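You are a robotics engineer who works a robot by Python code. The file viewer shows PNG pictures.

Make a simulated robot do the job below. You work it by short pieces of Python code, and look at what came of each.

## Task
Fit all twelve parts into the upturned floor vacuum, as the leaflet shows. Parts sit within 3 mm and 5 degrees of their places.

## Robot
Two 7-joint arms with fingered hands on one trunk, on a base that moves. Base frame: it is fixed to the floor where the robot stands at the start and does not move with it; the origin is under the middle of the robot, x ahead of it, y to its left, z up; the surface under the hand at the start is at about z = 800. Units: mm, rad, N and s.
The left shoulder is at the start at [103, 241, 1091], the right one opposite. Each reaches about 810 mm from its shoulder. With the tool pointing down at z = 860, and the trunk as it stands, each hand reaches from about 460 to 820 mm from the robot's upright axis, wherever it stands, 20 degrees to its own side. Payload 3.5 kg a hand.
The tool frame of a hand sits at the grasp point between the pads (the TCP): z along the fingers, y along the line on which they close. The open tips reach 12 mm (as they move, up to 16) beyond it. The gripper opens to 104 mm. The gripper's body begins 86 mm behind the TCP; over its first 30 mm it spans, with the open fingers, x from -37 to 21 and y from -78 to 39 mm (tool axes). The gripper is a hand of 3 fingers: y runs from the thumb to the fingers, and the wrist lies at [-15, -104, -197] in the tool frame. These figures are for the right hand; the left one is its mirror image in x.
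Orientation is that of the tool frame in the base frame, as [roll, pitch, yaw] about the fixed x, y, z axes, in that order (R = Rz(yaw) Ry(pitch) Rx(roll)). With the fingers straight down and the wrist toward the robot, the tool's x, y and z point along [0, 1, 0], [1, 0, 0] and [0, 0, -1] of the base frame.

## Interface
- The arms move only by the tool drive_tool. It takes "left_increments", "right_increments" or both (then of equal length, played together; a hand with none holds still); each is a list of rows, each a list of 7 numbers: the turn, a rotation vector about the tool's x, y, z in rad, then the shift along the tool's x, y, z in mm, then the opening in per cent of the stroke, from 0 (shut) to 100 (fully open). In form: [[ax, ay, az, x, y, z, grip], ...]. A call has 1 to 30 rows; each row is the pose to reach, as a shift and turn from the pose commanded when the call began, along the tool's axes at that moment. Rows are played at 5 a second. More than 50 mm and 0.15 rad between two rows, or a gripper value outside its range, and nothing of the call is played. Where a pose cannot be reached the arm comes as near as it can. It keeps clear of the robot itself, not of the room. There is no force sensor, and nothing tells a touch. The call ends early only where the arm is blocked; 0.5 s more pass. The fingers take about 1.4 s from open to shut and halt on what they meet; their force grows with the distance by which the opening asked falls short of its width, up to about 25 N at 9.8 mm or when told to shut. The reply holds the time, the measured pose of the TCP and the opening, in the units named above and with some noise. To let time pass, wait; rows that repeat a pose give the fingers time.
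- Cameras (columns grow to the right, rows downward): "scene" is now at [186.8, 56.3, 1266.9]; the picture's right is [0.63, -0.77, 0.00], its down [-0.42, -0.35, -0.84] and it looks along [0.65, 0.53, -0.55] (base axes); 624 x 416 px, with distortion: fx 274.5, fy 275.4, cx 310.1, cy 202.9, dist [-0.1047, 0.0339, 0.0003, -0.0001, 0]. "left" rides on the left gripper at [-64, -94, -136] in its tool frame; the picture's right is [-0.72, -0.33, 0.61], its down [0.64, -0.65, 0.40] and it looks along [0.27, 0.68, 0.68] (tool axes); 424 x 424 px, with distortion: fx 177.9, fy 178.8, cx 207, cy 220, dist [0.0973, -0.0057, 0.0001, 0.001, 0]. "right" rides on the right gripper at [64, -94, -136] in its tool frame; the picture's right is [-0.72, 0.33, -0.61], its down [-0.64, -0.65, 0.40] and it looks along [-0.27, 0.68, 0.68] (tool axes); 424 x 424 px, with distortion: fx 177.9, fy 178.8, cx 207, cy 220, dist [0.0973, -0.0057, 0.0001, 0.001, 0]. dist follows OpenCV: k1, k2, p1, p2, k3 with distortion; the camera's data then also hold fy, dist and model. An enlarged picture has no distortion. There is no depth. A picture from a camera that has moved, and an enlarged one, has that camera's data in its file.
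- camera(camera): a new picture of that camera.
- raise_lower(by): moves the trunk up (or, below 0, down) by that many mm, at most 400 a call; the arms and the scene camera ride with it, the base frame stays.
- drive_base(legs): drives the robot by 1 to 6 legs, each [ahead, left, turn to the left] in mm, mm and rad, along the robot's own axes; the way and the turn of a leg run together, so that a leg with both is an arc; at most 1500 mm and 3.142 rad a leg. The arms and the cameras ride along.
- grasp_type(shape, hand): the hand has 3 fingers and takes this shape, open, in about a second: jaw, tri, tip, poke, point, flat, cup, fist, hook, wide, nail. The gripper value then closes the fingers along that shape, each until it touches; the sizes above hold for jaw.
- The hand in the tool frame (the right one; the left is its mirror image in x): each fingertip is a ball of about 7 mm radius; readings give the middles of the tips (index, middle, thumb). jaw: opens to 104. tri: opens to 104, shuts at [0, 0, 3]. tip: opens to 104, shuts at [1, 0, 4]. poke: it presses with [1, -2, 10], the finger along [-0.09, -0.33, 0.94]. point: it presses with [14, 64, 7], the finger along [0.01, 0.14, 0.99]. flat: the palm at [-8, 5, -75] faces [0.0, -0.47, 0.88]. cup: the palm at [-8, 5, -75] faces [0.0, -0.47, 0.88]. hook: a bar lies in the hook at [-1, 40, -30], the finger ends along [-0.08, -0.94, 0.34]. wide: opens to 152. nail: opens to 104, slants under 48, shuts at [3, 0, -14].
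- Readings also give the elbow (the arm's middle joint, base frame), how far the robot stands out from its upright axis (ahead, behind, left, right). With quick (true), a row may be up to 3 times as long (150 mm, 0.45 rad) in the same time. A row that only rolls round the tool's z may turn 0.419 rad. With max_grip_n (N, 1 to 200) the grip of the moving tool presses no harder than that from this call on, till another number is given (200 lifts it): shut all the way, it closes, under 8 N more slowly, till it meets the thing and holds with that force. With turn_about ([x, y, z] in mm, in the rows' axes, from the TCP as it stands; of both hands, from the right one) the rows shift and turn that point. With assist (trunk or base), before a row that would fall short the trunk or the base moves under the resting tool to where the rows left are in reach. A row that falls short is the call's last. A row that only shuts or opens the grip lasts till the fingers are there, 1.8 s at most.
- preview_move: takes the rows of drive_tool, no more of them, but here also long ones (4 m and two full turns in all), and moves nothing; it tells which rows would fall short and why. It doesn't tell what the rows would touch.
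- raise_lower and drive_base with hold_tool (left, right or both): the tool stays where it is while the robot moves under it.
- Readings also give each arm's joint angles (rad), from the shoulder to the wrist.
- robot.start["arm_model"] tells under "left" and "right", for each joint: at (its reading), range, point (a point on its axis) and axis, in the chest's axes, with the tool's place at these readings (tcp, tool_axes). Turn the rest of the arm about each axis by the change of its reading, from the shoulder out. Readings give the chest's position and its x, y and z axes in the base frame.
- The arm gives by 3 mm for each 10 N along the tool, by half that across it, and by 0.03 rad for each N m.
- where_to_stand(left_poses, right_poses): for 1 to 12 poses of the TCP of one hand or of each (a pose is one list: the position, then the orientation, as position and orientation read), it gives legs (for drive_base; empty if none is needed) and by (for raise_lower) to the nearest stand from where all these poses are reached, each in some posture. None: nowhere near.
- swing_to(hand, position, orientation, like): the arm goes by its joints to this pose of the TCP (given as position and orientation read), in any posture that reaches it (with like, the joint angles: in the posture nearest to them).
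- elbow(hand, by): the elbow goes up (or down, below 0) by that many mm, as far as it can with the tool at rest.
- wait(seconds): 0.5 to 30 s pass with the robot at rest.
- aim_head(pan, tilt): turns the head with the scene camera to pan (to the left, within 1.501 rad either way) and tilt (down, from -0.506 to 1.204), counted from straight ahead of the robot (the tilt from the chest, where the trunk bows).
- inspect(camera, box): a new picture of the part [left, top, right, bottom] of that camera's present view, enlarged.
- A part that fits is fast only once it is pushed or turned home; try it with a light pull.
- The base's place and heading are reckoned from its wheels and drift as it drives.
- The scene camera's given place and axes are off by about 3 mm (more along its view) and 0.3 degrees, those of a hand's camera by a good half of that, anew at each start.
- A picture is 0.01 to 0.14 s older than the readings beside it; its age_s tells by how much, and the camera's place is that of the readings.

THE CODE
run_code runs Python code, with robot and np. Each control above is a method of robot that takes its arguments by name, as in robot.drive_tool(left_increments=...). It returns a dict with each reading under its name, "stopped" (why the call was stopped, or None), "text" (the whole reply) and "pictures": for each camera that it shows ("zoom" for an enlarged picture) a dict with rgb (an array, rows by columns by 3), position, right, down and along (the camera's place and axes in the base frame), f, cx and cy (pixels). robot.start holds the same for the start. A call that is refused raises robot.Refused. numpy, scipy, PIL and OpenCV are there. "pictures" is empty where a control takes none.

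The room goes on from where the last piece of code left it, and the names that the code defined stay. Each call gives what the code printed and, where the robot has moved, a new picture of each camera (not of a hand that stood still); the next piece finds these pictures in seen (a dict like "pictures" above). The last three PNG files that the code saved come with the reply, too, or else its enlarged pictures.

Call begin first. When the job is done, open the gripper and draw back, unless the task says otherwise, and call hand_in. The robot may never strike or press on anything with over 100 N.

Request:
begin()

```text
The code runs in /workdir/runs/start0.
t: 0.0
left_position: [330.8, 450.6, 1136.4]
left_orientation: [3.141, -0.001, 1.571]
left_opening: 103.8
left_shape: jaw
left_fingertips: [[-5.6, 57.6, 2.4], [10.5, 59.5, 4.0], [0.4, -59.0, 1.7]]
left_joint angles: [-0.024, 1.489, 1.375, 2.04, 1.747, -2.011, 0.431]
left_elbow: [110.0, 544.7, 1092.8]
right_position: [473.0, 8.9, 1233.4]
right_orientation: [3.141, -0.001, 1.572]
right_opening: 103.6
right_shape: jaw
right_fingertips: [[5.8, 58.3, 2.9], [-11.2, 59.5, 4.4], [-0.3, -59.1, 1.3]]
right_joint angles: [2.403, 0.072, -1.103, 1.34, 1.405, -2.011, 1.222]
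right_elbow: [344.5, -237.0, 1273.6]
trunk travel left (down, up): [-190.0, 565.0]
robot x, y, heading: [-1.7, -0.1, -0.004]
stands out: [549.0, 240.0, 604.0, 307.0]
chest position: [84.2, 0.5, 1095.9]
chest axes: [[0.9726, 0.0, -0.2327], [0.0, 1.0, 0.0], [0.2327, 0.0, 0.9726]]
head pan, tilt: [0.686, 0.581]
at 0 s; pictures: scene, right, left
```

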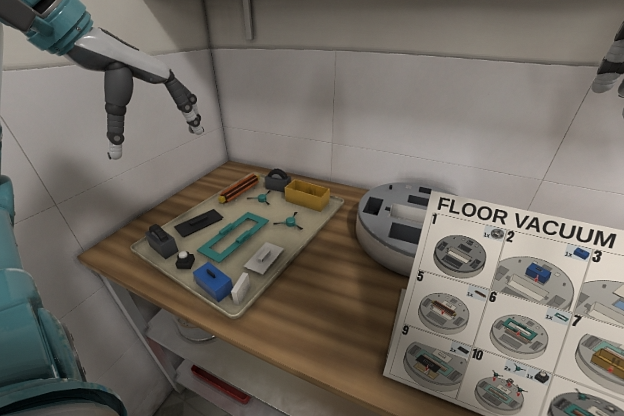

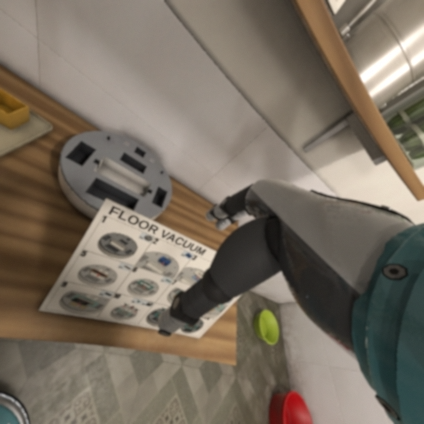

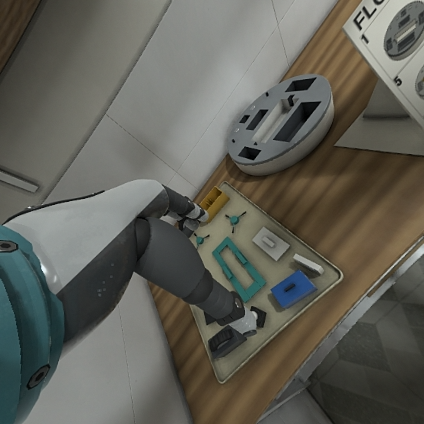

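```python
import numpy as np, cv2, json
from PIL import Image
print(robot.start.keys())
print(robot.start['arm_model'])
print({k:(v if k!='rgb' else v.shape) for k,v in robot.start['pictures']['scene'].items()})
r=robot.aim_head(pan=0.0,tilt=0.6)
print(r['text'])
```

```text
dict_keys(['stopped', 'text', 't', 'left_position', 'left_orientation', 'left_opening', 'left_shape', 'left_fingertips', 'left_joint angles', 'left_elbow', 'right_position', 'right_orientation', 'right_opening', 'right_shape', 'right_fingertips', 'right_joint angles', 'right_elbow', 'trunk travel left (down, up)', 'robot x, y, heading', 'stands out', 'chest position', 'chest axes', 'head pan, tilt', 'pictures', 'arm_model'])
{'left': {'at': [-0.02461, 1.48842, 1.37549, 2.04046, 1.74707, -2.0101, 0.43197], 'range': [[-1.15192, 2.96706], [-0.40143, 2.56563], [-2.56563, 2.56563], [0.03491, 2.51327], [-2.86234, 2.86234], [-2.00713, 2.00713], [-3.00197, 3.00197]], 'point': [[20.0, 173.5, 0.0], [20.0, 240.5, 0.0], [19.8, 330.7, -7.4], [25.7, 543.4, 3.2], [45.9, 536.2, 94.3], [82.9, 464.4, 265.5], [125.3, 464.5, 230.5]], 'axis': [[0.0, -1.0, 0.0], [0.9997, 0.0, -0.0247], [0.002, -0.9966, 0.0822], [0.9759, -0.016, -0.2176], [-0.1954, 0.3791, -0.9045], [-0.2665, -0.9081, -0.3231], [-0.7711, -0.0002, 0.6367]], 'slides': [False, False, False, False, False, False, False], 'tcp': [230.3, 449.4, 98.0], 'tool_axes': [[-0.0001, 1.0, 0.0003], [0.9726, 0.0, 0.2326], [0.2326, 0.0003, -0.9726]]}, 'right': {'at': [2.40314, 0.07086, -1.10252, 1.34129, 1.40551, -2.0101, 1.22121], 'range': [[-1.15192, 2.96706], [-0.40143, 2.56563], [-2.56563, 2.56563], [0.03491, 2.51327], [-2.86234, 2.86234], [-2.00713, 2.00713], [-3.00197, 3.00197]], 'point': [[20.0, -173.5, 0.0], [20.0, -240.5, 0.0], [80.8, -246.9, 66.7], [214.1, -236.3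, 232.6], [223.2, -168.3, 296.3], [198.4, -7.3, 392.7], [240.8, -7.3, 357.7]], 'axis': [[0.0, -1.0, 0.0], [0.7395, 0.0, -0.6731], [0.6714, -0.0708, 0.7377], [-0.6814, -0.4503, 0.577], [-0.1309, 0.8506, 0.5092], [0.5982, -0.3419, 0.7248], [0.7712, -0.0001, -0.6366]], 'slides': [False, False, False, False, False, False, False], 'tcp': [345.9, 7.7, 225.2], 'tool_axes': [[-0.0004, 1.0, -0.0006], [0.9725, 0.0005, 0.2328], [0.2328, -0.0005, -0.9725]]}}
{'position': array([ 186.8,   56.3, 1266.9]), 'right': array([ 0.6329, -0.7742,  0.    ]), 'down': array([-0.4246, -0.3471, -0.8362]), 'along': array([ 0.6474,  0.5292, -0.5485]), 'f': 274.5, 'cx': 310.1, 'cy': 202.9, 'fy': 275.4, 'dist': array([-1.047e-01,  3.390e-02,  3.000e-04, -1.000e-04,  0.000e+00]), 'model': 'radial', 'age_s': 0.024, 'rgb': (416, 624, 3)}
t: 1.5
left_position: [330.7, 450.6, 1136.4]
left_orientation: [3.141, -0.001, 1.571]
left_opening: 103.8
left_shape: jaw
left_fingertips: [[-5.6, 57.6, 2.4], [10.5, 59.5, 4.0], [0.4, -59.0, 1.7]]
left_joint angles: [-0.024, 1.489, 1.375, 2.04, 1.747, -2.011, 0.431]
left_elbow: [110.0, 544.7, 1092.8]
right_position: [473.0, 8.9, 1233.4]
right_orientation: [3.141, -0.001, 1.572]
right_opening: 103.6
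right_shape: jaw
right_fingertips: [[5.8, 58.3, 2.9], [-11.2, 59.5, 4.4], [-0.3, -59.1, 1.3]]
right_joint angles: [2.403, 0.072, -1.103, 1.342, 1.405, -2.011, 1.222]
right_elbow: [344.5, -237.0, 1273.6]
trunk travel left (down, up): [-190.0, 565.0]
robot x, y, heading: [-1.7, -0.1, -0.004]
stands out: [549.0, 240.0, 604.0, 307.0]
chest position: [84.2, 0.5, 1095.9]
chest axes: [[0.9726, 0.0, -0.2327], [0.0, 1.0, 0.0], [0.2327, 0.0, 0.9726]]
head pan, tilt: [0.0, 0.6]
at 1 s; pictures: scene
```

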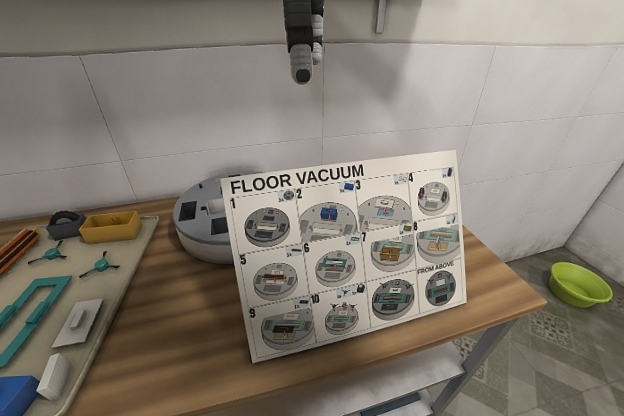

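```python
def zoom(cam,box,name=None):
    r=robot.inspect(camera=cam,box=box)
    p=r['pictures']['zoom']
    if name: Image.fromarray(p['rgb']).save(name)
    return p
p=zoom('scene',[215,145,475,370],'a.png')
print(p['rgb'].shape, {k:v for k,v in p.items() if k!='rgb'})
p=zoom('scene',[225,180,365,260],'b.png')
p=zoom('scene',[345,165,465,245],'c.png')
```

```text
(414, 624, 3) {'position': array([ 206.3,   -0. , 1265.1]), 'right': array([-2.e-04, -1.e+00,  0.e+00]), 'down': array([-5.656e-01,  1.000e-04, -8.247e-01]), 'along': array([ 8.247e-01, -1.000e-04, -5.656e-01]), 'f': 477.6, 'cx': 245.4, 'cy': 104.5, 'age_s': 0.048}
at 1 s; pictures: a.png, b.png, c.png
```

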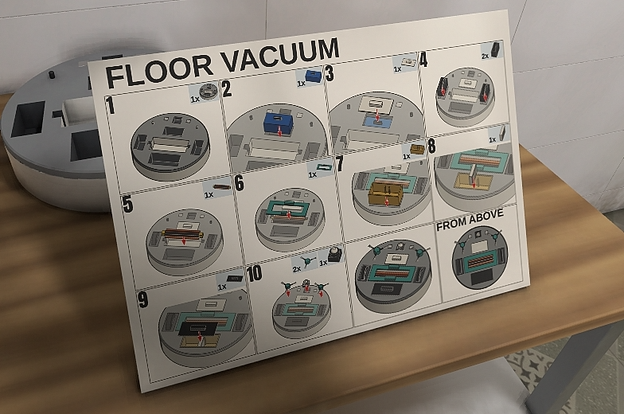

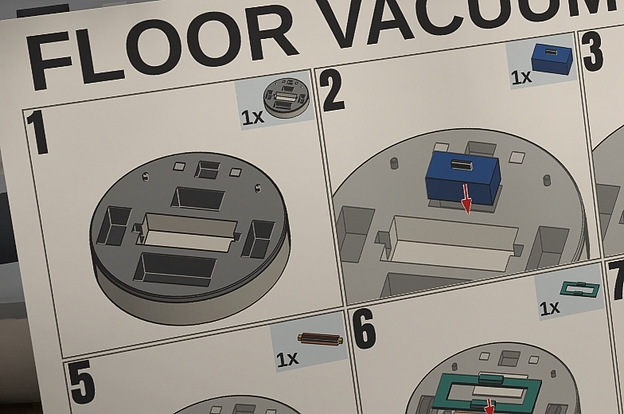

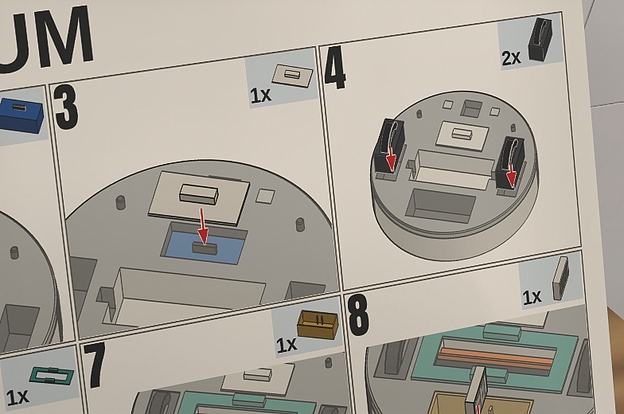

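```python
p=zoom('scene',[240,235,370,310],'a.png')
p=zoom('scene',[360,215,470,285],'b.png')
p=zoom('scene',[245,285,375,360],'c.png')
```

```text
at 1 s; pictures: a.png, b.png, c.png
```

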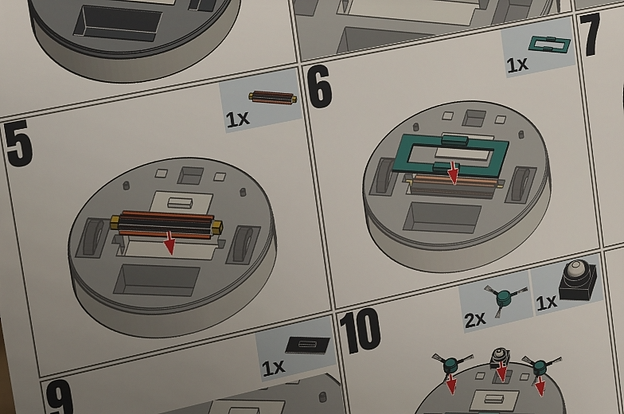

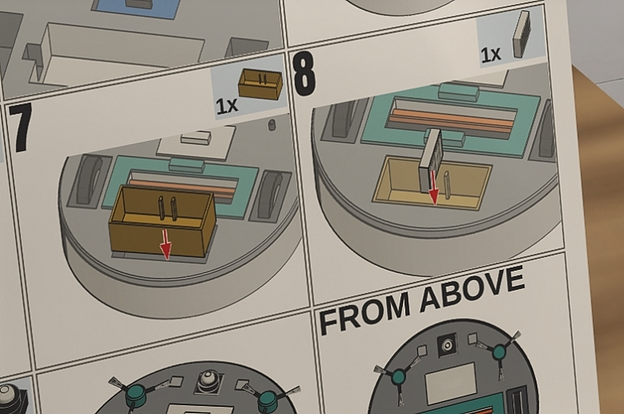

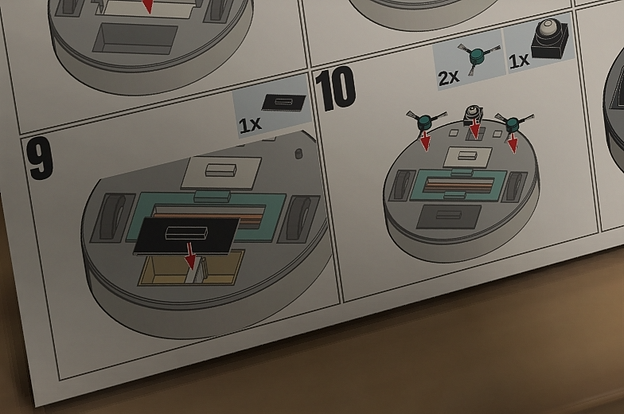

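```python
p=zoom('scene',[364,262,468,332],'a.png')
p=zoom('scene',[365,205,469,275],'b.png')
p=zoom('scene',[290,278,394,348],'c.png')
```

```text
at 1 s; pictures: a.png, b.png, c.png
```

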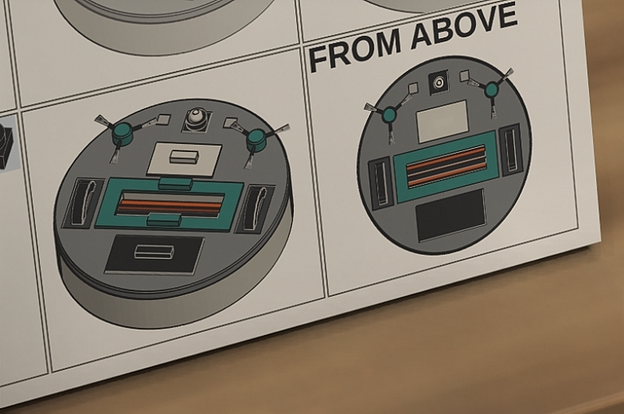

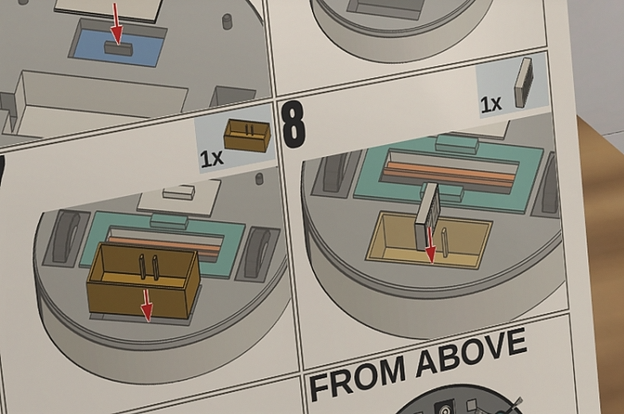

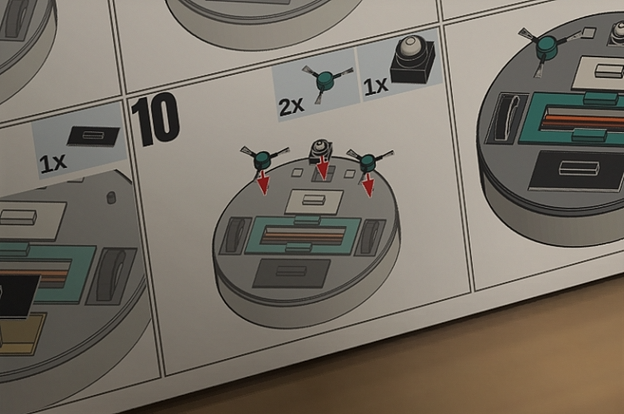

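```python
r=robot.aim_head(pan=0.75,tilt=0.75)
p=zoom('scene',[110,90,370,280],'a.png')
```

```text
at 3 s; pictures: scene, a.png
```

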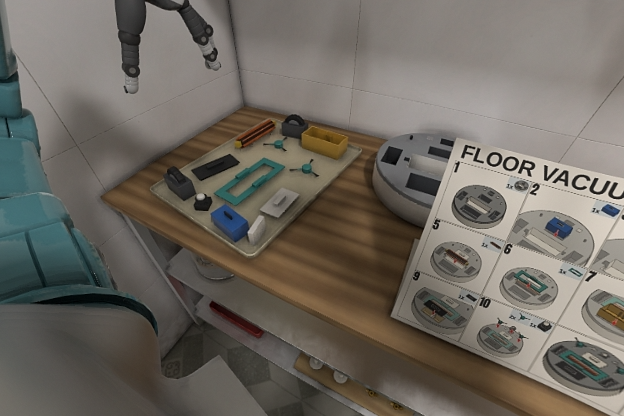

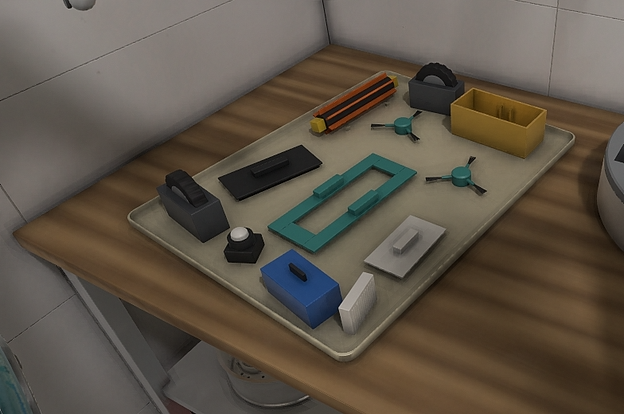

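```python
from scipy.spatial.transform import Rotation as Rot
from PIL import ImageDraw
np.set_printoptions(precision=2,suppress=True,linewidth=160)
def Kd(p):
    K=np.array([[p['f'],0,p['cx']],[0,p.get('fy',p['f']),p['cy']],[0,0,1.]])
    d=np.array(p['dist'],float) if p.get('dist') is not None else np.zeros(5)
    return K,d
def Rc(p): return np.array([p['right'],p['down'],p['along']],float)
def ray(p,u,v):
    K,d=Kd(p)
    x=cv2.undistortPointsIter(np.array([[[u,v]]],float),K,d,None,None,(3,100,1e-9))[0,0]
    w=Rc(p).T@np.array([x[0],x[1],1.]); return w/np.linalg.norm(w)
def hit(p,u,v,z):
    w=ray(p,u,v); o=np.array(p['position'],float); return o+w*(z-o[2])/w[2]
def proj(p,X):
    X=np.atleast_2d(np.array(X,float)); K,d=Kd(p)
    c=(X-np.array(p['position']))@Rc(p).T
    x=c[:,0]/c[:,2]; y=c[:,1]/c[:,2]; r2=x*x+y*y
    k=1+d[0]*r2+d[1]*r2**2+d[4]*r2**3
    xd=x*k+2*d[2]*x*y+d[3]*(r2+2*x*x); yd=y*k+d[2]*(r2+2*y*y)+2*d[3]*x*y
    o=np.stack([K[0,0]*xd+K[0,2],K[1,1]*yd+K[1,2]],1)
    o[(c[:,2]<=1)|(r2>6)]=-1e4
    return o
def tri(obs):
    A=np.zeros((3,3));b=np.zeros(3)
    L=[]
    for p,u,v in obs:
        w=ray(p,u,v);o=np.array(p['position'],float);M=np.eye(3)-np.outer(w,w);A+=M;b+=M@o;L.append((M,o))
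    X=np.linalg.solve(A,b)
    return X,[round(float(np.linalg.norm(M@(X-o))),1) for M,o in L]
def ortho(p,z,xr,yr,s=1.0,grid=50,name=None):
    # image: up = +x, left = +y
    xs=xr[1]-(np.arange(int((xr[1]-xr[0])*s)))/s; ys=yr[1]-(np.arange(int((yr[1]-yr[0])*s)))/s
    Y,X=np.meshgrid(ys,xs)
    uv=proj(p,np.stack([X.ravel(),Y.ravel(),np.full(X.size,z)],1)).astype(np.float32)
    im=cv2.remap(p['rgb'],uv[:,0].reshape(X.shape),uv[:,1].reshape(X.shape),cv2.INTER_CUBIC)
    if grid:
        im=im.copy()
        for x in np.arange(np.ceil(xr[0]/grid)*grid,xr[1],grid):
            r=int(round((xr[1]-x)*s)); ov=im.copy(); cv2.line(ov,(0,r),(im.shape[1],r),(255,255,0),1); im=cv2.addWeighted(ov,.3,im,.7,0); cv2.putText(im,str(int(x)),(0,r-2),0,.35,(255,255,0),1)
        for y in np.arange(np.ceil(yr[0]/grid)*grid,yr[1],grid):
            c=int(round((yr[1]-y)*s)); ov=im.copy(); cv2.line(ov,(c,0),(c,im.shape[0]),(255,255,0),1); im=cv2.addWeighted(ov,.3,im,.7,0); cv2.putText(im,str(int(y)),(c+2,10),0,.35,(255,255,0),1)
    if name: Image.fromarray(im).save(name)
    return im
S0=robot.start['pictures']
S1=seen['scene']
ortho(S1,800,(200,1000),(-400,900),0.8,100,'a.png')
ortho(S0['right'],800,(200,1000),(-600,700),0.8,100,'b.png')
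ortho(S0['left'],800,(200,1000),(-400,900),0.8,100,'c.png')
```

```text
at 3 s; pictures: a.png, b.png, c.png
```

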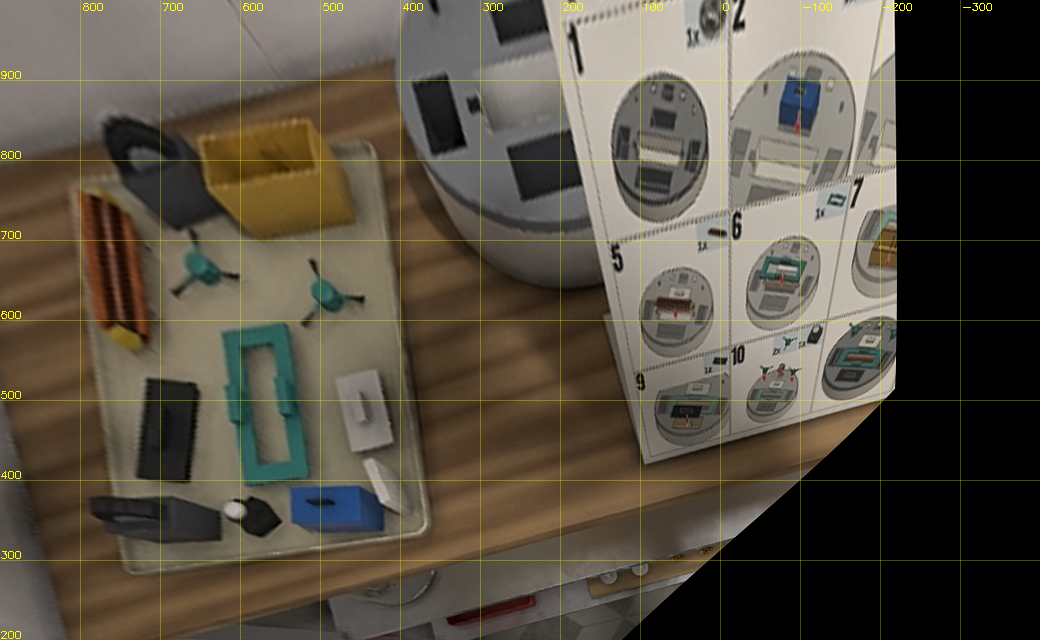

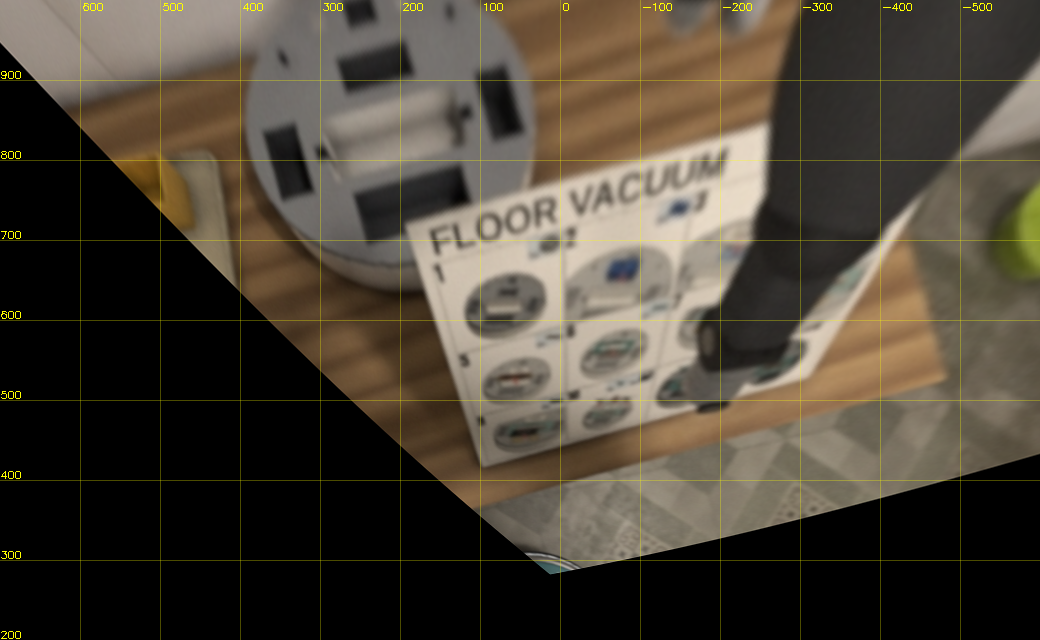

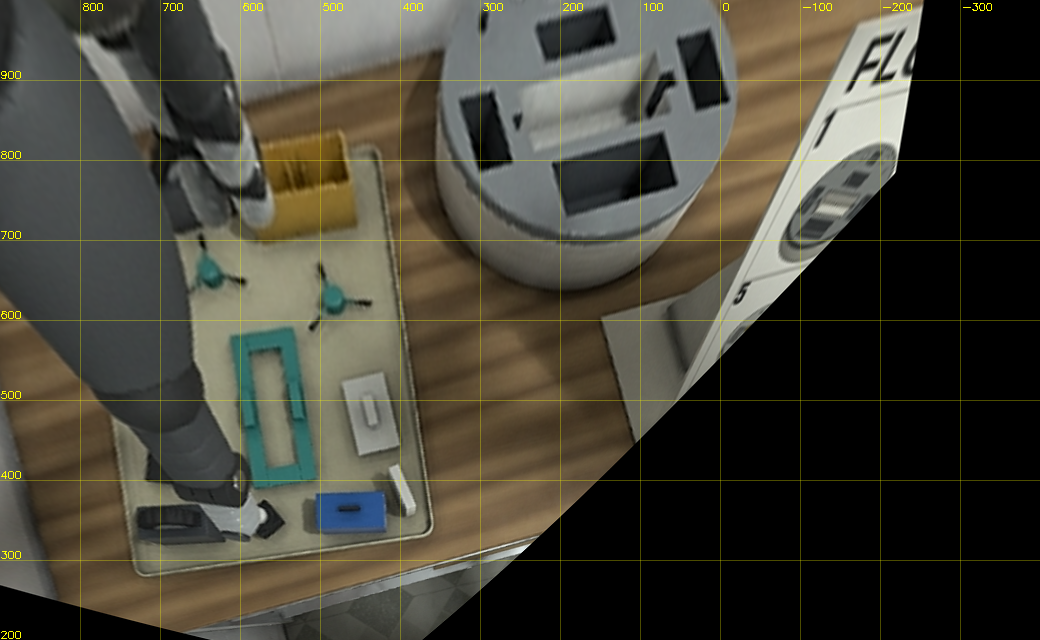

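```python
import time
L={}
for i,(pan,tilt) in enumerate([(0.3,0.0),(1.3,0.5),(0.0,1.2)]):
    r=robot.aim_head(pan=pan,tilt=tilt)
    L[i]=robot.camera(camera='scene')['pictures']['scene']
    Image.fromarray(L[i]['rgb']).save('abc'[i]+'.png')
print(r['text'])
```

```text
t: 8.0
left_position: [330.7, 450.6, 1136.5]
left_orientation: [3.141, -0.001, 1.571]
left_opening: 103.8
left_shape: jaw
left_fingertips: [[-5.6, 57.6, 2.4], [10.5, 59.5, 4.0], [0.4, -59.0, 1.7]]
left_joint angles: [-0.024, 1.489, 1.375, 2.04, 1.747, -2.011, 0.431]
left_elbow: [110.0, 544.7, 1092.8]
right_position: [473.0, 8.9, 1233.4]
right_orientation: [3.141, -0.001, 1.572]
right_opening: 103.6
right_shape: jaw
right_fingertips: [[5.8, 58.3, 2.9], [-11.2, 59.5, 4.4], [-0.3, -59.1, 1.3]]
right_joint angles: [2.403, 0.072, -1.103, 1.342, 1.405, -2.011, 1.222]
right_elbow: [344.5, -237.0, 1273.6]
trunk travel left (down, up): [-190.0, 565.0]
robot x, y, heading: [-1.7, -0.1, -0.004]
stands out: [549.0, 240.0, 604.0, 307.0]
chest position: [84.2, 0.5, 1095.9]
chest axes: [[0.9726, 0.0, -0.2327], [0.0, 1.0, 0.0], [0.2327, 0.0, 0.9726]]
head pan, tilt: [0.0, 1.199]
at 8 s; pictures: scene, a.png, b.png, c.png
```

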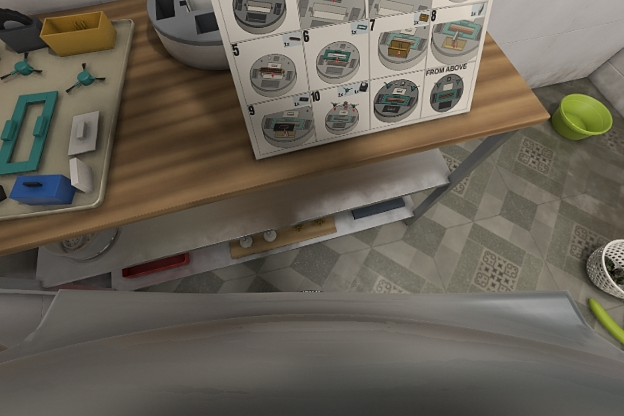

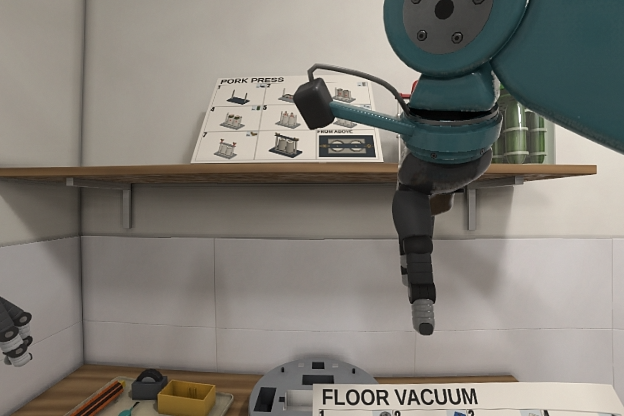

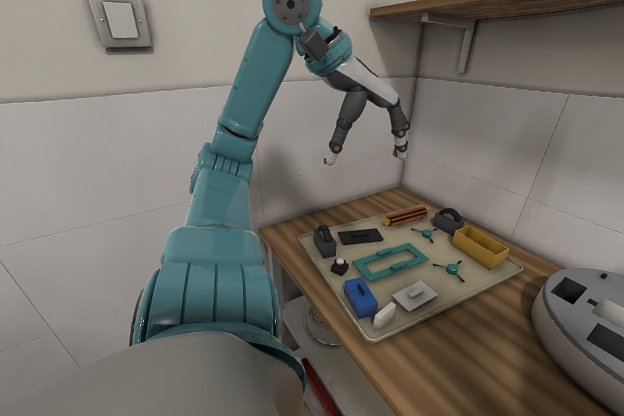

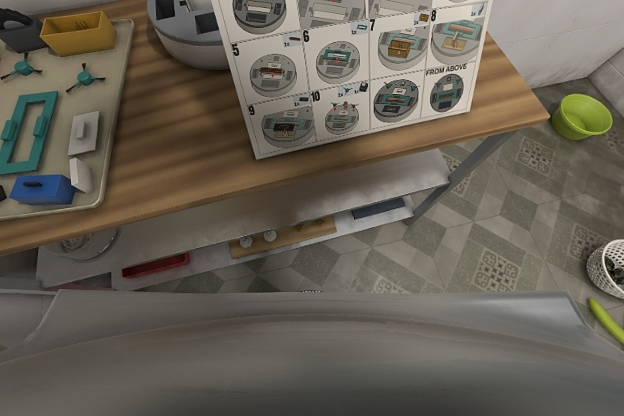

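```python
print('leaflet TL',tri([(S0['scene'],432,191),(S0['right'],107,199),(S0['left'],343,27),(L[0],312,384)]))
print('leaflet BL',tri([(S0['scene'],383,375),(S0['right'],39,310),(L[2],256,160)]))
print('leaflet BR',hit(L[2],470,111,800))
print('table corners',hit(L[2],551,118,800),hit(L[1],259,229,800),hit(L[1],400,186,800),hit(L[0],514,376,800),hit(L[0],84,364,800))
print('shelf',tri([(L[0],127,228),(L[1],462,73)]),tri([(L[0],69,181),(L[1],424,17)]))
AM=robot.start['arm_model']
def rotv(a,t):
    return Rot.from_rotvec(np.array(a)/np.linalg.norm(a)*t).as_matrix()
def fk(hand,q,full=False):
    m=AM[hand]; R=np.eye(3); t=np.zeros(3); pts=[];axs=[]
    for i in range(7):
        p=np.array(m['point'][i]);a=np.array(m['axis'][i]);a=a/np.linalg.norm(a)
        pts.append(R@p+t);axs.append(R@a)
        th=q[i]-m['at'][i];Kx=np.array([[0,-a[2],a[1]],[a[2],0,-a[0]],[-a[1],a[0],0]])
        Ri=np.eye(3)+np.sin(th)*Kx+(1-np.cos(th))*Kx@Kx
        t=R@(p-Ri@p)+t; R=R@Ri
    P=R@np.array(m['tcp'])+t; Rt=R@np.array(m['tool_axes']).T
    return (P,Rt,np.array(pts),np.array(axs)) if full else (P,Rt)
print(fk('left',r['left_joint angles'],True))
def Rtool(yaw):  # fingers down; yaw = heading of tool y
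    c,s=np.cos(yaw),np.sin(yaw)
    return np.array([[-s,c,0],[c,s,0],[0,0,-1.]]).T
def eul(R): return Rot.from_matrix(R).as_euler('xyz').tolist()
def Rof(o): return Rot.from_euler('xyz',o).as_matrix()
print(eul(Rtool(0)))
print(robot.where_to_stand(left_poses=[[915,225,880]+eul(Rtool(.26))])['text'])
print(robot.where_to_stand(left_poses=[[915,225,880]+eul(Rtool(.26)),[350,450,830]+eul(Rtool(0)),[680,760,820]+eul(Rtool(1.7))])['text'])
```

```text
leaflet TL (array([ 563.44,  135.07, 1061.91]), [3.2, 1.1, 1.8, 0.7])
leaflet BL (array([417.04,  94.66, 803.94]), [1.5, 1.6, 0.3])
leaflet BR [ 533.88 -318.41  800.  ]
table corners [ 523.04 -490.26  800.  ] [177.95 805.3  800.  ] [769.63 964.91 800.  ] [1116.05 -332.16  800.  ] [768.89 968.33 800.  ]
shelf (array([ 792.3 ,  783.66, 1242.83]), [1.5, 1.5]) (array([ 620.99,  763.73, 1370.82]), [1.3, 1.3])
(array([230.17, 449.52,  98.06]), array([[ 0.  ,  0.97,  0.23],
       [ 1.  , -0.  ,  0.  ],
       [ 0.  ,  0.23, -0.97]]), array([[ 20.  , 173.5 ,   0.  ],
       [ 20.  , 240.5 ,   0.  ],
       [ 19.81, 330.7 ,  -7.35],
       [ 25.72, 543.4 ,   3.38],
       [ 45.91, 536.19,  94.48],
       [ 82.89, 464.37, 265.67],
       [125.27, 464.5 , 230.64]]), array([[ 0.  , -1.  ,  0.  ],
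       [ 1.  ,  0.  , -0.02],
       [ 0.  , -1.  ,  0.08],
       [ 0.98, -0.02, -0.22],
       [-0.2 ,  0.38, -0.9 ],
       [-0.27, -0.91, -0.32],
       [-0.77, -0.  ,  0.64]]))
[3.141592653589793, 0.0, 1.5707963267948966]
legs: [[150.0, 0.0, 0.0], [0.0, 0.0, -0.524]]
by: 0.0
legs: [[75.0, 225.0, 0.0], [0.0, 0.0, -1.047]]
by: 0.0
at 8 s; pictures: scene
```

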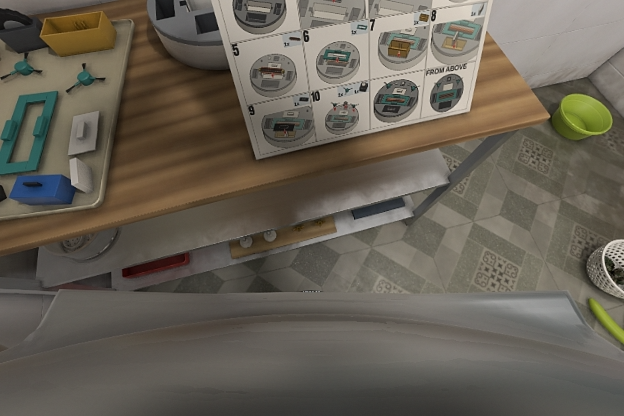

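```python
def st(r,keys=('t','left_position','left_orientation','left_opening','left_joint angles','left_elbow','right_position','chest position','robot x, y, heading','stands out','stopped')):
    print({k:r[k] for k in keys if k in r})
r=robot.raise_lower(by=-60); st(r); print(r['chest axes'],r['trunk travel left (down, up)'])
r=robot.raise_lower(by=60); st(r); print(r['chest axes'],r['trunk travel left (down, up)'])
r=robot.raise_lower(by=60); st(r); print(r['chest axes'],r['trunk travel left (down, up)'])
```

```text
{'t': 9.3, 'left_position': [330.5, 448.1, 1079.1], 'left_orientation': [3.138, -0.002, 1.571], 'left_opening': 103.8, 'left_joint angles': [-0.593, 1.45, 2.054, 2.066, 1.822, -2.011, 0.429], 'left_elbow': [111.6, 544.1, 1032.7], 'right_position': [471.6, 8.3, 1175.1], 'chest position': [110.2, -0.1, 1034.6], 'robot x, y, heading': [-1.7, -0.1, -0.004], 'stands out': [548.0, 240.0, 605.0, 313.0], 'stopped': None}
[[0.9528, 0.0, -0.3035], [0.0, 1.0, 0.0001], [0.3035, -0.0001, 0.9528]] [-130.0, 625.0]
{'t': 10.7, 'left_position': [331.0, 448.8, 1137.1], 'left_orientation': [3.14, 0.0, 1.571], 'left_opening': 103.8, 'left_joint angles': [-0.04, 1.485, 1.391, 2.042, 1.747, -2.007, 0.431], 'left_elbow': [107.8, 542.1, 1090.0], 'right_position': [473.1, 7.4, 1233.2], 'chest position': [83.6, 0.2, 1095.3], 'robot x, y, heading': [-1.7, -0.1, -0.004], 'stands out': [550.0, 240.0, 604.0, 308.0], 'stopped': None}
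[[0.9723, 0.0, -0.2336], [0.0, 1.0, -0.0001], [0.2336, 0.0001, 0.9723]] [-190.0, 565.0]
{'t': 12.0, 'left_position': [330.9, 450.1, 1195.5], 'left_orientation': [-3.139, 0.002, 1.571], 'left_opening': 103.8, 'left_joint angles': [0.431, 1.494, 0.806, 2.011, 1.693, -1.983, 0.422], 'left_elbow': [100.8, 543.5, 1155.4], 'right_position': [473.5, 9.1, 1292.5], 'chest position': [61.5, -0.1, 1157.0], 'robot x, y, heading': [-1.7, -0.1, -0.004], 'stands out': [550.0, 240.0, 605.0, 306.0], 'stopped': None}
[[0.9853, 0.0, -0.1706], [0.0, 1.0, -0.0001], [0.1706, 0.0001, 0.9853]] [-250.0, 505.0]
at 12 s; pictures: scene, right, left
```

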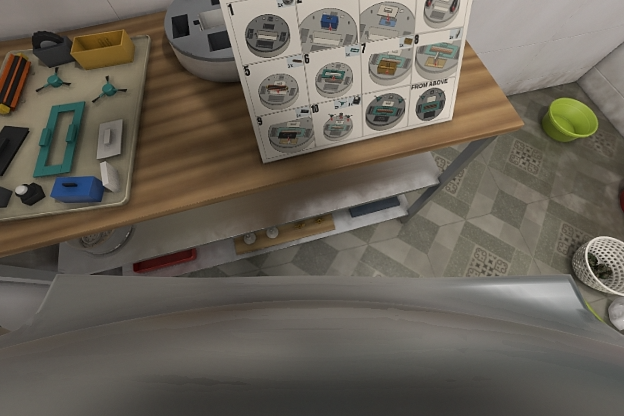

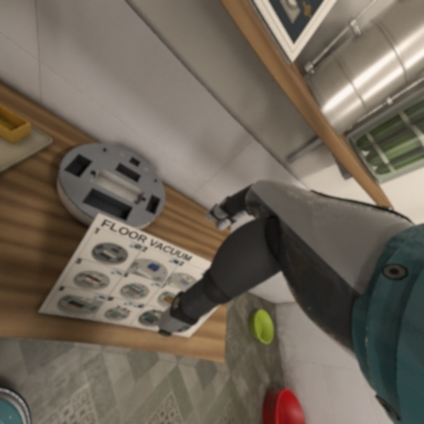

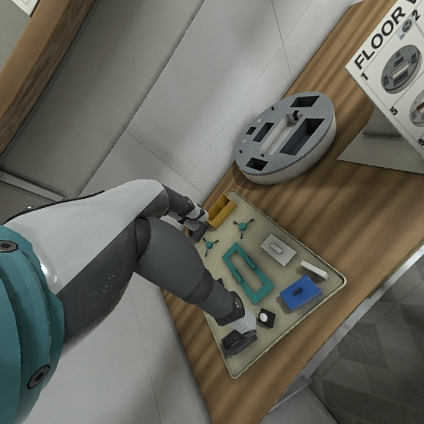

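```python
CUR={}
def upd(r):
    for k,v in r.items():
        if k not in('pictures','text'): CUR[k]=v
    return r
upd(r)
def pose(hand): return np.array(CUR[hand+'_position'],float),Rof(CUR[hand+'_orientation'])
def rows_to(hand,P,R,grip,step=40,astep=0.12,P0=None,R0=None):
    if P0 is None: P0,R0=pose(hand)
    d=R0.T@(np.array(P,float)-P0); rv=Rot.from_matrix(R0.T@R).as_rotvec()
    n=int(max(1,np.ceil(np.linalg.norm(d)/step),np.ceil(np.linalg.norm(rv)/astep)))
    return [list(map(float,rv*k/n))+list(map(float,d*k/n))+[float(grip)] for k in range(1,n+1)]
print(hit(seen['right'],27,412,250),hit(seen['right'],27,412,100))
Rn=Rot.from_euler('y',0.6).as_matrix()@pose('right')[1]
rows=rows_to('right',[440,0,1260],Rn,100)
print(robot.preview_move(right_increments=rows)['text'])
```

```text
[ 212.52 -102.14  250.  ] [ 191.42 -124.18  100.  ]
every row is in reach
right fingertips at the last pose, as now bent (base frame): [[485.0, 5.0, 1226.0], [486.0, -12.0, 1225.0], [389.0, -1.0, 1293.0]]
at 12 s; pictures: scene
```

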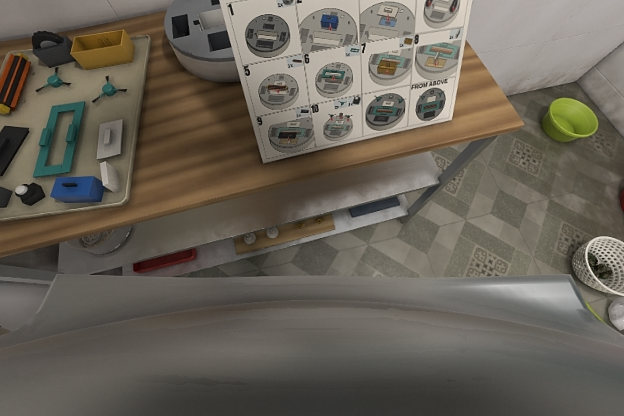

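```python
r=upd(robot.drive_tool(right_increments=rows)); st(r); print(r['right_orientation'],r['right_joint angles'])
```

```text
{'t': 13.4, 'left_position': [329.4, 449.9, 1197.0], 'left_orientation': [-3.141, 0.001, 1.57], 'left_opening': 103.8, 'left_joint angles': [0.431, 1.496, 0.81, 2.011, 1.695, -1.983, 0.422], 'left_elbow': [100.7, 546.2, 1156.7], 'right_position': [439.5, -2.4, 1261.6], 'chest position': [60.6, -0.6, 1156.9], 'robot x, y, heading': [-1.7, -0.1, -0.004], 'stands out': [524.0, 240.0, 605.0, 294.0], 'stopped': None}
[-2.542, 0.003, 1.575] [2.426, -0.014, -1.504, 0.846, 2.049, -2.016, 0.988]
at 13 s; pictures: scene, right
```

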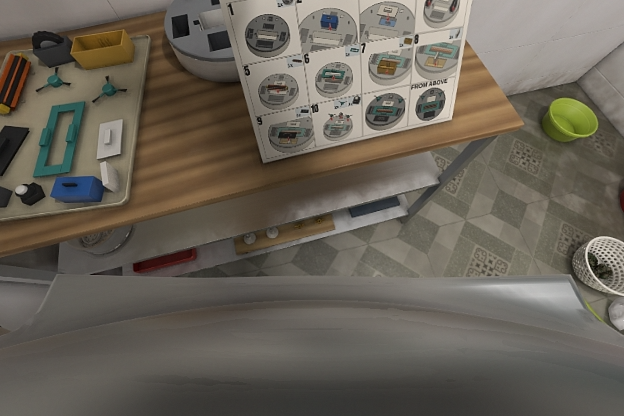

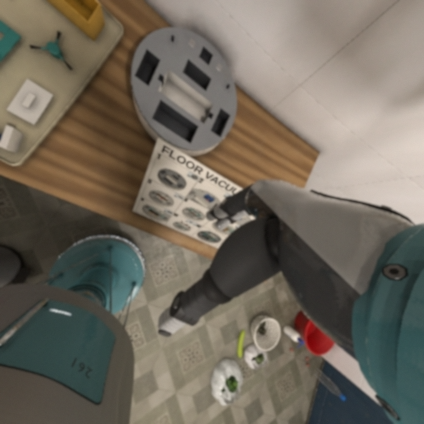

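```python
R1=seen['right']
ortho(R1,0,(-400,700),(-900,1100),0.45,100,'a.png')
ortho(R1,250,(-400,700),(-900,1100),0.45,100,'b.png')
ZR=zoom('right',[120,15,260,155],'c.png')
```

```text
at 13 s; pictures: a.png, b.png, c.png
```

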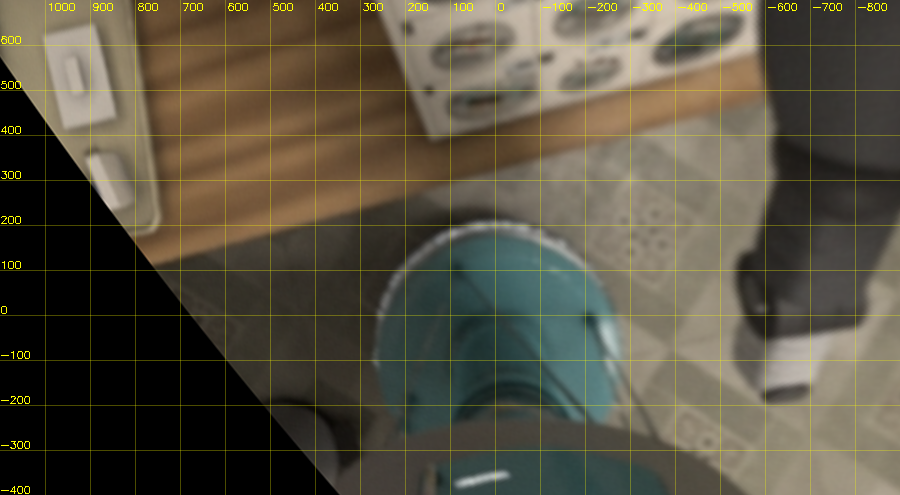

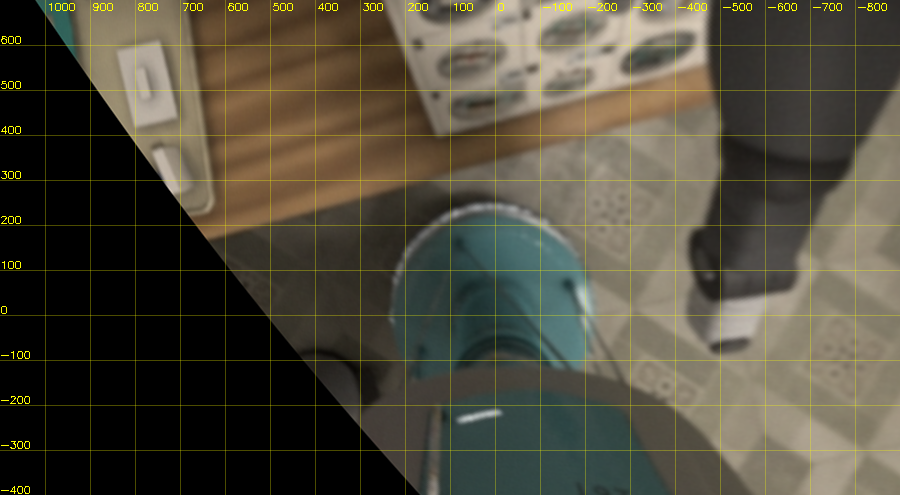

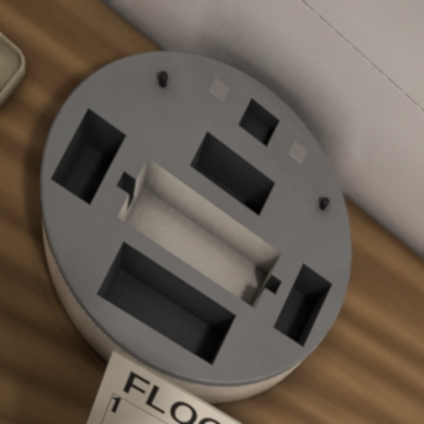

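```python
ZL=zoom('left',[225,80,345,200],'a.png')
r=upd(robot.aim_head(pan=0.3,tilt=0.55))
ZS=zoom('scene',[230,150,390,257],'b.png')
```

```text
at 15 s; pictures: scene, a.png, b.png
```

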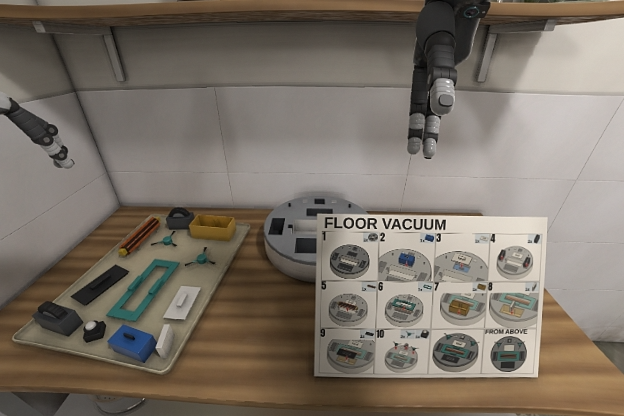

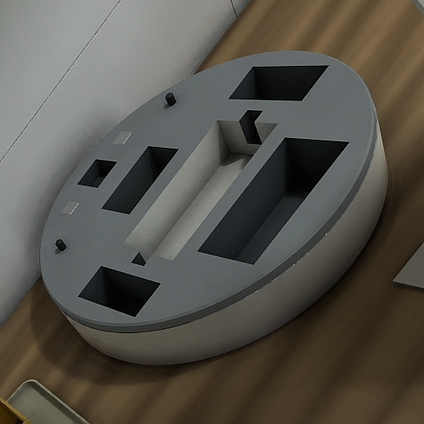

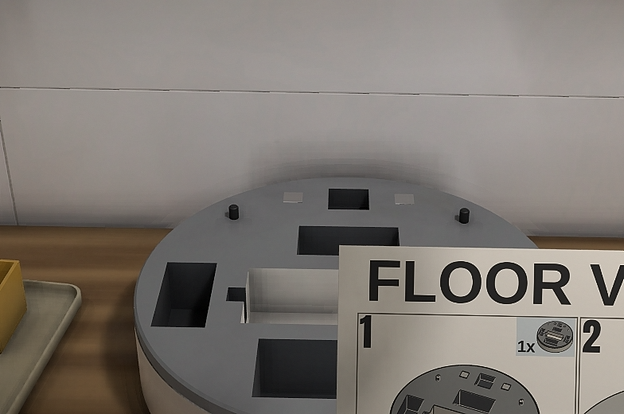

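```python
TH=0.26
UV=np.array([[np.cos(TH),np.sin(TH),0],[-np.sin(TH),np.cos(TH),0],[0,0,1]])
def T(obs,n=''):
    X,e=tri(obs); print(n,X,UV@X,e); return X
T([(ZR,89,109),(ZL,101,266),(ZS,167,262)],'Lwheel far-left')
T([(ZR,51,178),(ZL,160,284),(ZS,151,326)],'Lwheel near-left')
T([(ZR,90,205),(ZL,135,316),(ZS,205,327)],'x')
T([(ZR,89,109),(ZL,78,295),(ZS,167,262)],'Lwheel far-left')
T([(ZR,51,178),(ZL,135,316),(ZS,151,326)],'Lwheel near-left')
T([(ZR,90,205),(ZL,160,284),(ZS,205,327)],'Lwheel near-right')
T([(ZR,126,137),(ZL,101,266),(ZS,217,263)],'Lwheel far-right')
T([(ZR,208,132),(ZL,101,208),(ZS,299,226)],'batt far-left')
T([(ZR,274,183),(ZL,149,147),(ZS,398,227)],'batt far-right')
T([(ZR,254,99),(ZL,77,184),(ZS,329,188)],'caster far-left')
T([(ZR,163,75),(ZL,59,242),(ZS,233,207)],'L post')
T([(ZR,324,200),(ZL,169,96),(ZS,465,211)],'R post')
T([(ZR,97,294),(ZL,254,264),(ZS,252,397)],'bin near-left')
T([(ZR,212,364),(ZL,349,142)],'bin near-right')
T([(ZR,303,345),(ZL,329,66)],'R wheel near-right')
```

```text
Lwheel far-left [749.17 311.38 902.94] [804.04 108.31 902.94] [9.2, 6.1, 6.9]
Lwheel near-left [678.73 292.2  902.15] [731.04 107.9  902.15] [9.8, 6.4, 7.1]
x [744.89 297.58 828.59] [796.36  96.09 828.59] [10.7, 9.7, 13.8]
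Lwheel far-left [781.02 333.84 868.22] [840.59 121.83 868.22] [0.6, 1.6, 2.2]
Lwheel near-left [704.88 312.96 867.69] [761.64 121.23 867.69] [1.2, 2.1, 2.4]
Lwheel near-right [715.75 276.76 866.35] [762.84  83.45 866.35] [1.3, 2.2, 3.2]
Lwheel far-right [791.78 297.68 866.78] [841.7   84.12 866.78] [1.4, 2.1, 3.3]
batt far-left [863.53 253.28 865.74] [899.62  22.77 865.74] [0.8, 1.8, 2.6]
batt far-right [883.78 176.18 865.99] [899.37 -56.94 865.99] [1.7, 2.9, 4.1]
caster far-left [930.87 246.96 864.24] [963.07  -0.65 864.24] [0.6, 2.4, 2.9]
L post [857.28 308.98 877.39] [907.9   78.2  877.39] [1.4, 2.4, 3.1]
R post [909.43 127.09 875.93] [ 911.54 -110.98  875.93] [2.6, 2.2, 4.2]
bin near-left [656.74 219.15 867.08] [691.01  42.95 867.08] [1.1, 1.8, 2.5]
bin near-right [690.06 100.76 865.81] [692.77 -80.03 865.81] [0.8, 0.8]
R wheel near-right [781.11  45.04 864.13] [ 766.43 -157.28  864.13] [1.4, 1.4]
at 15 s; pictures: none, as the robot has not moved
```

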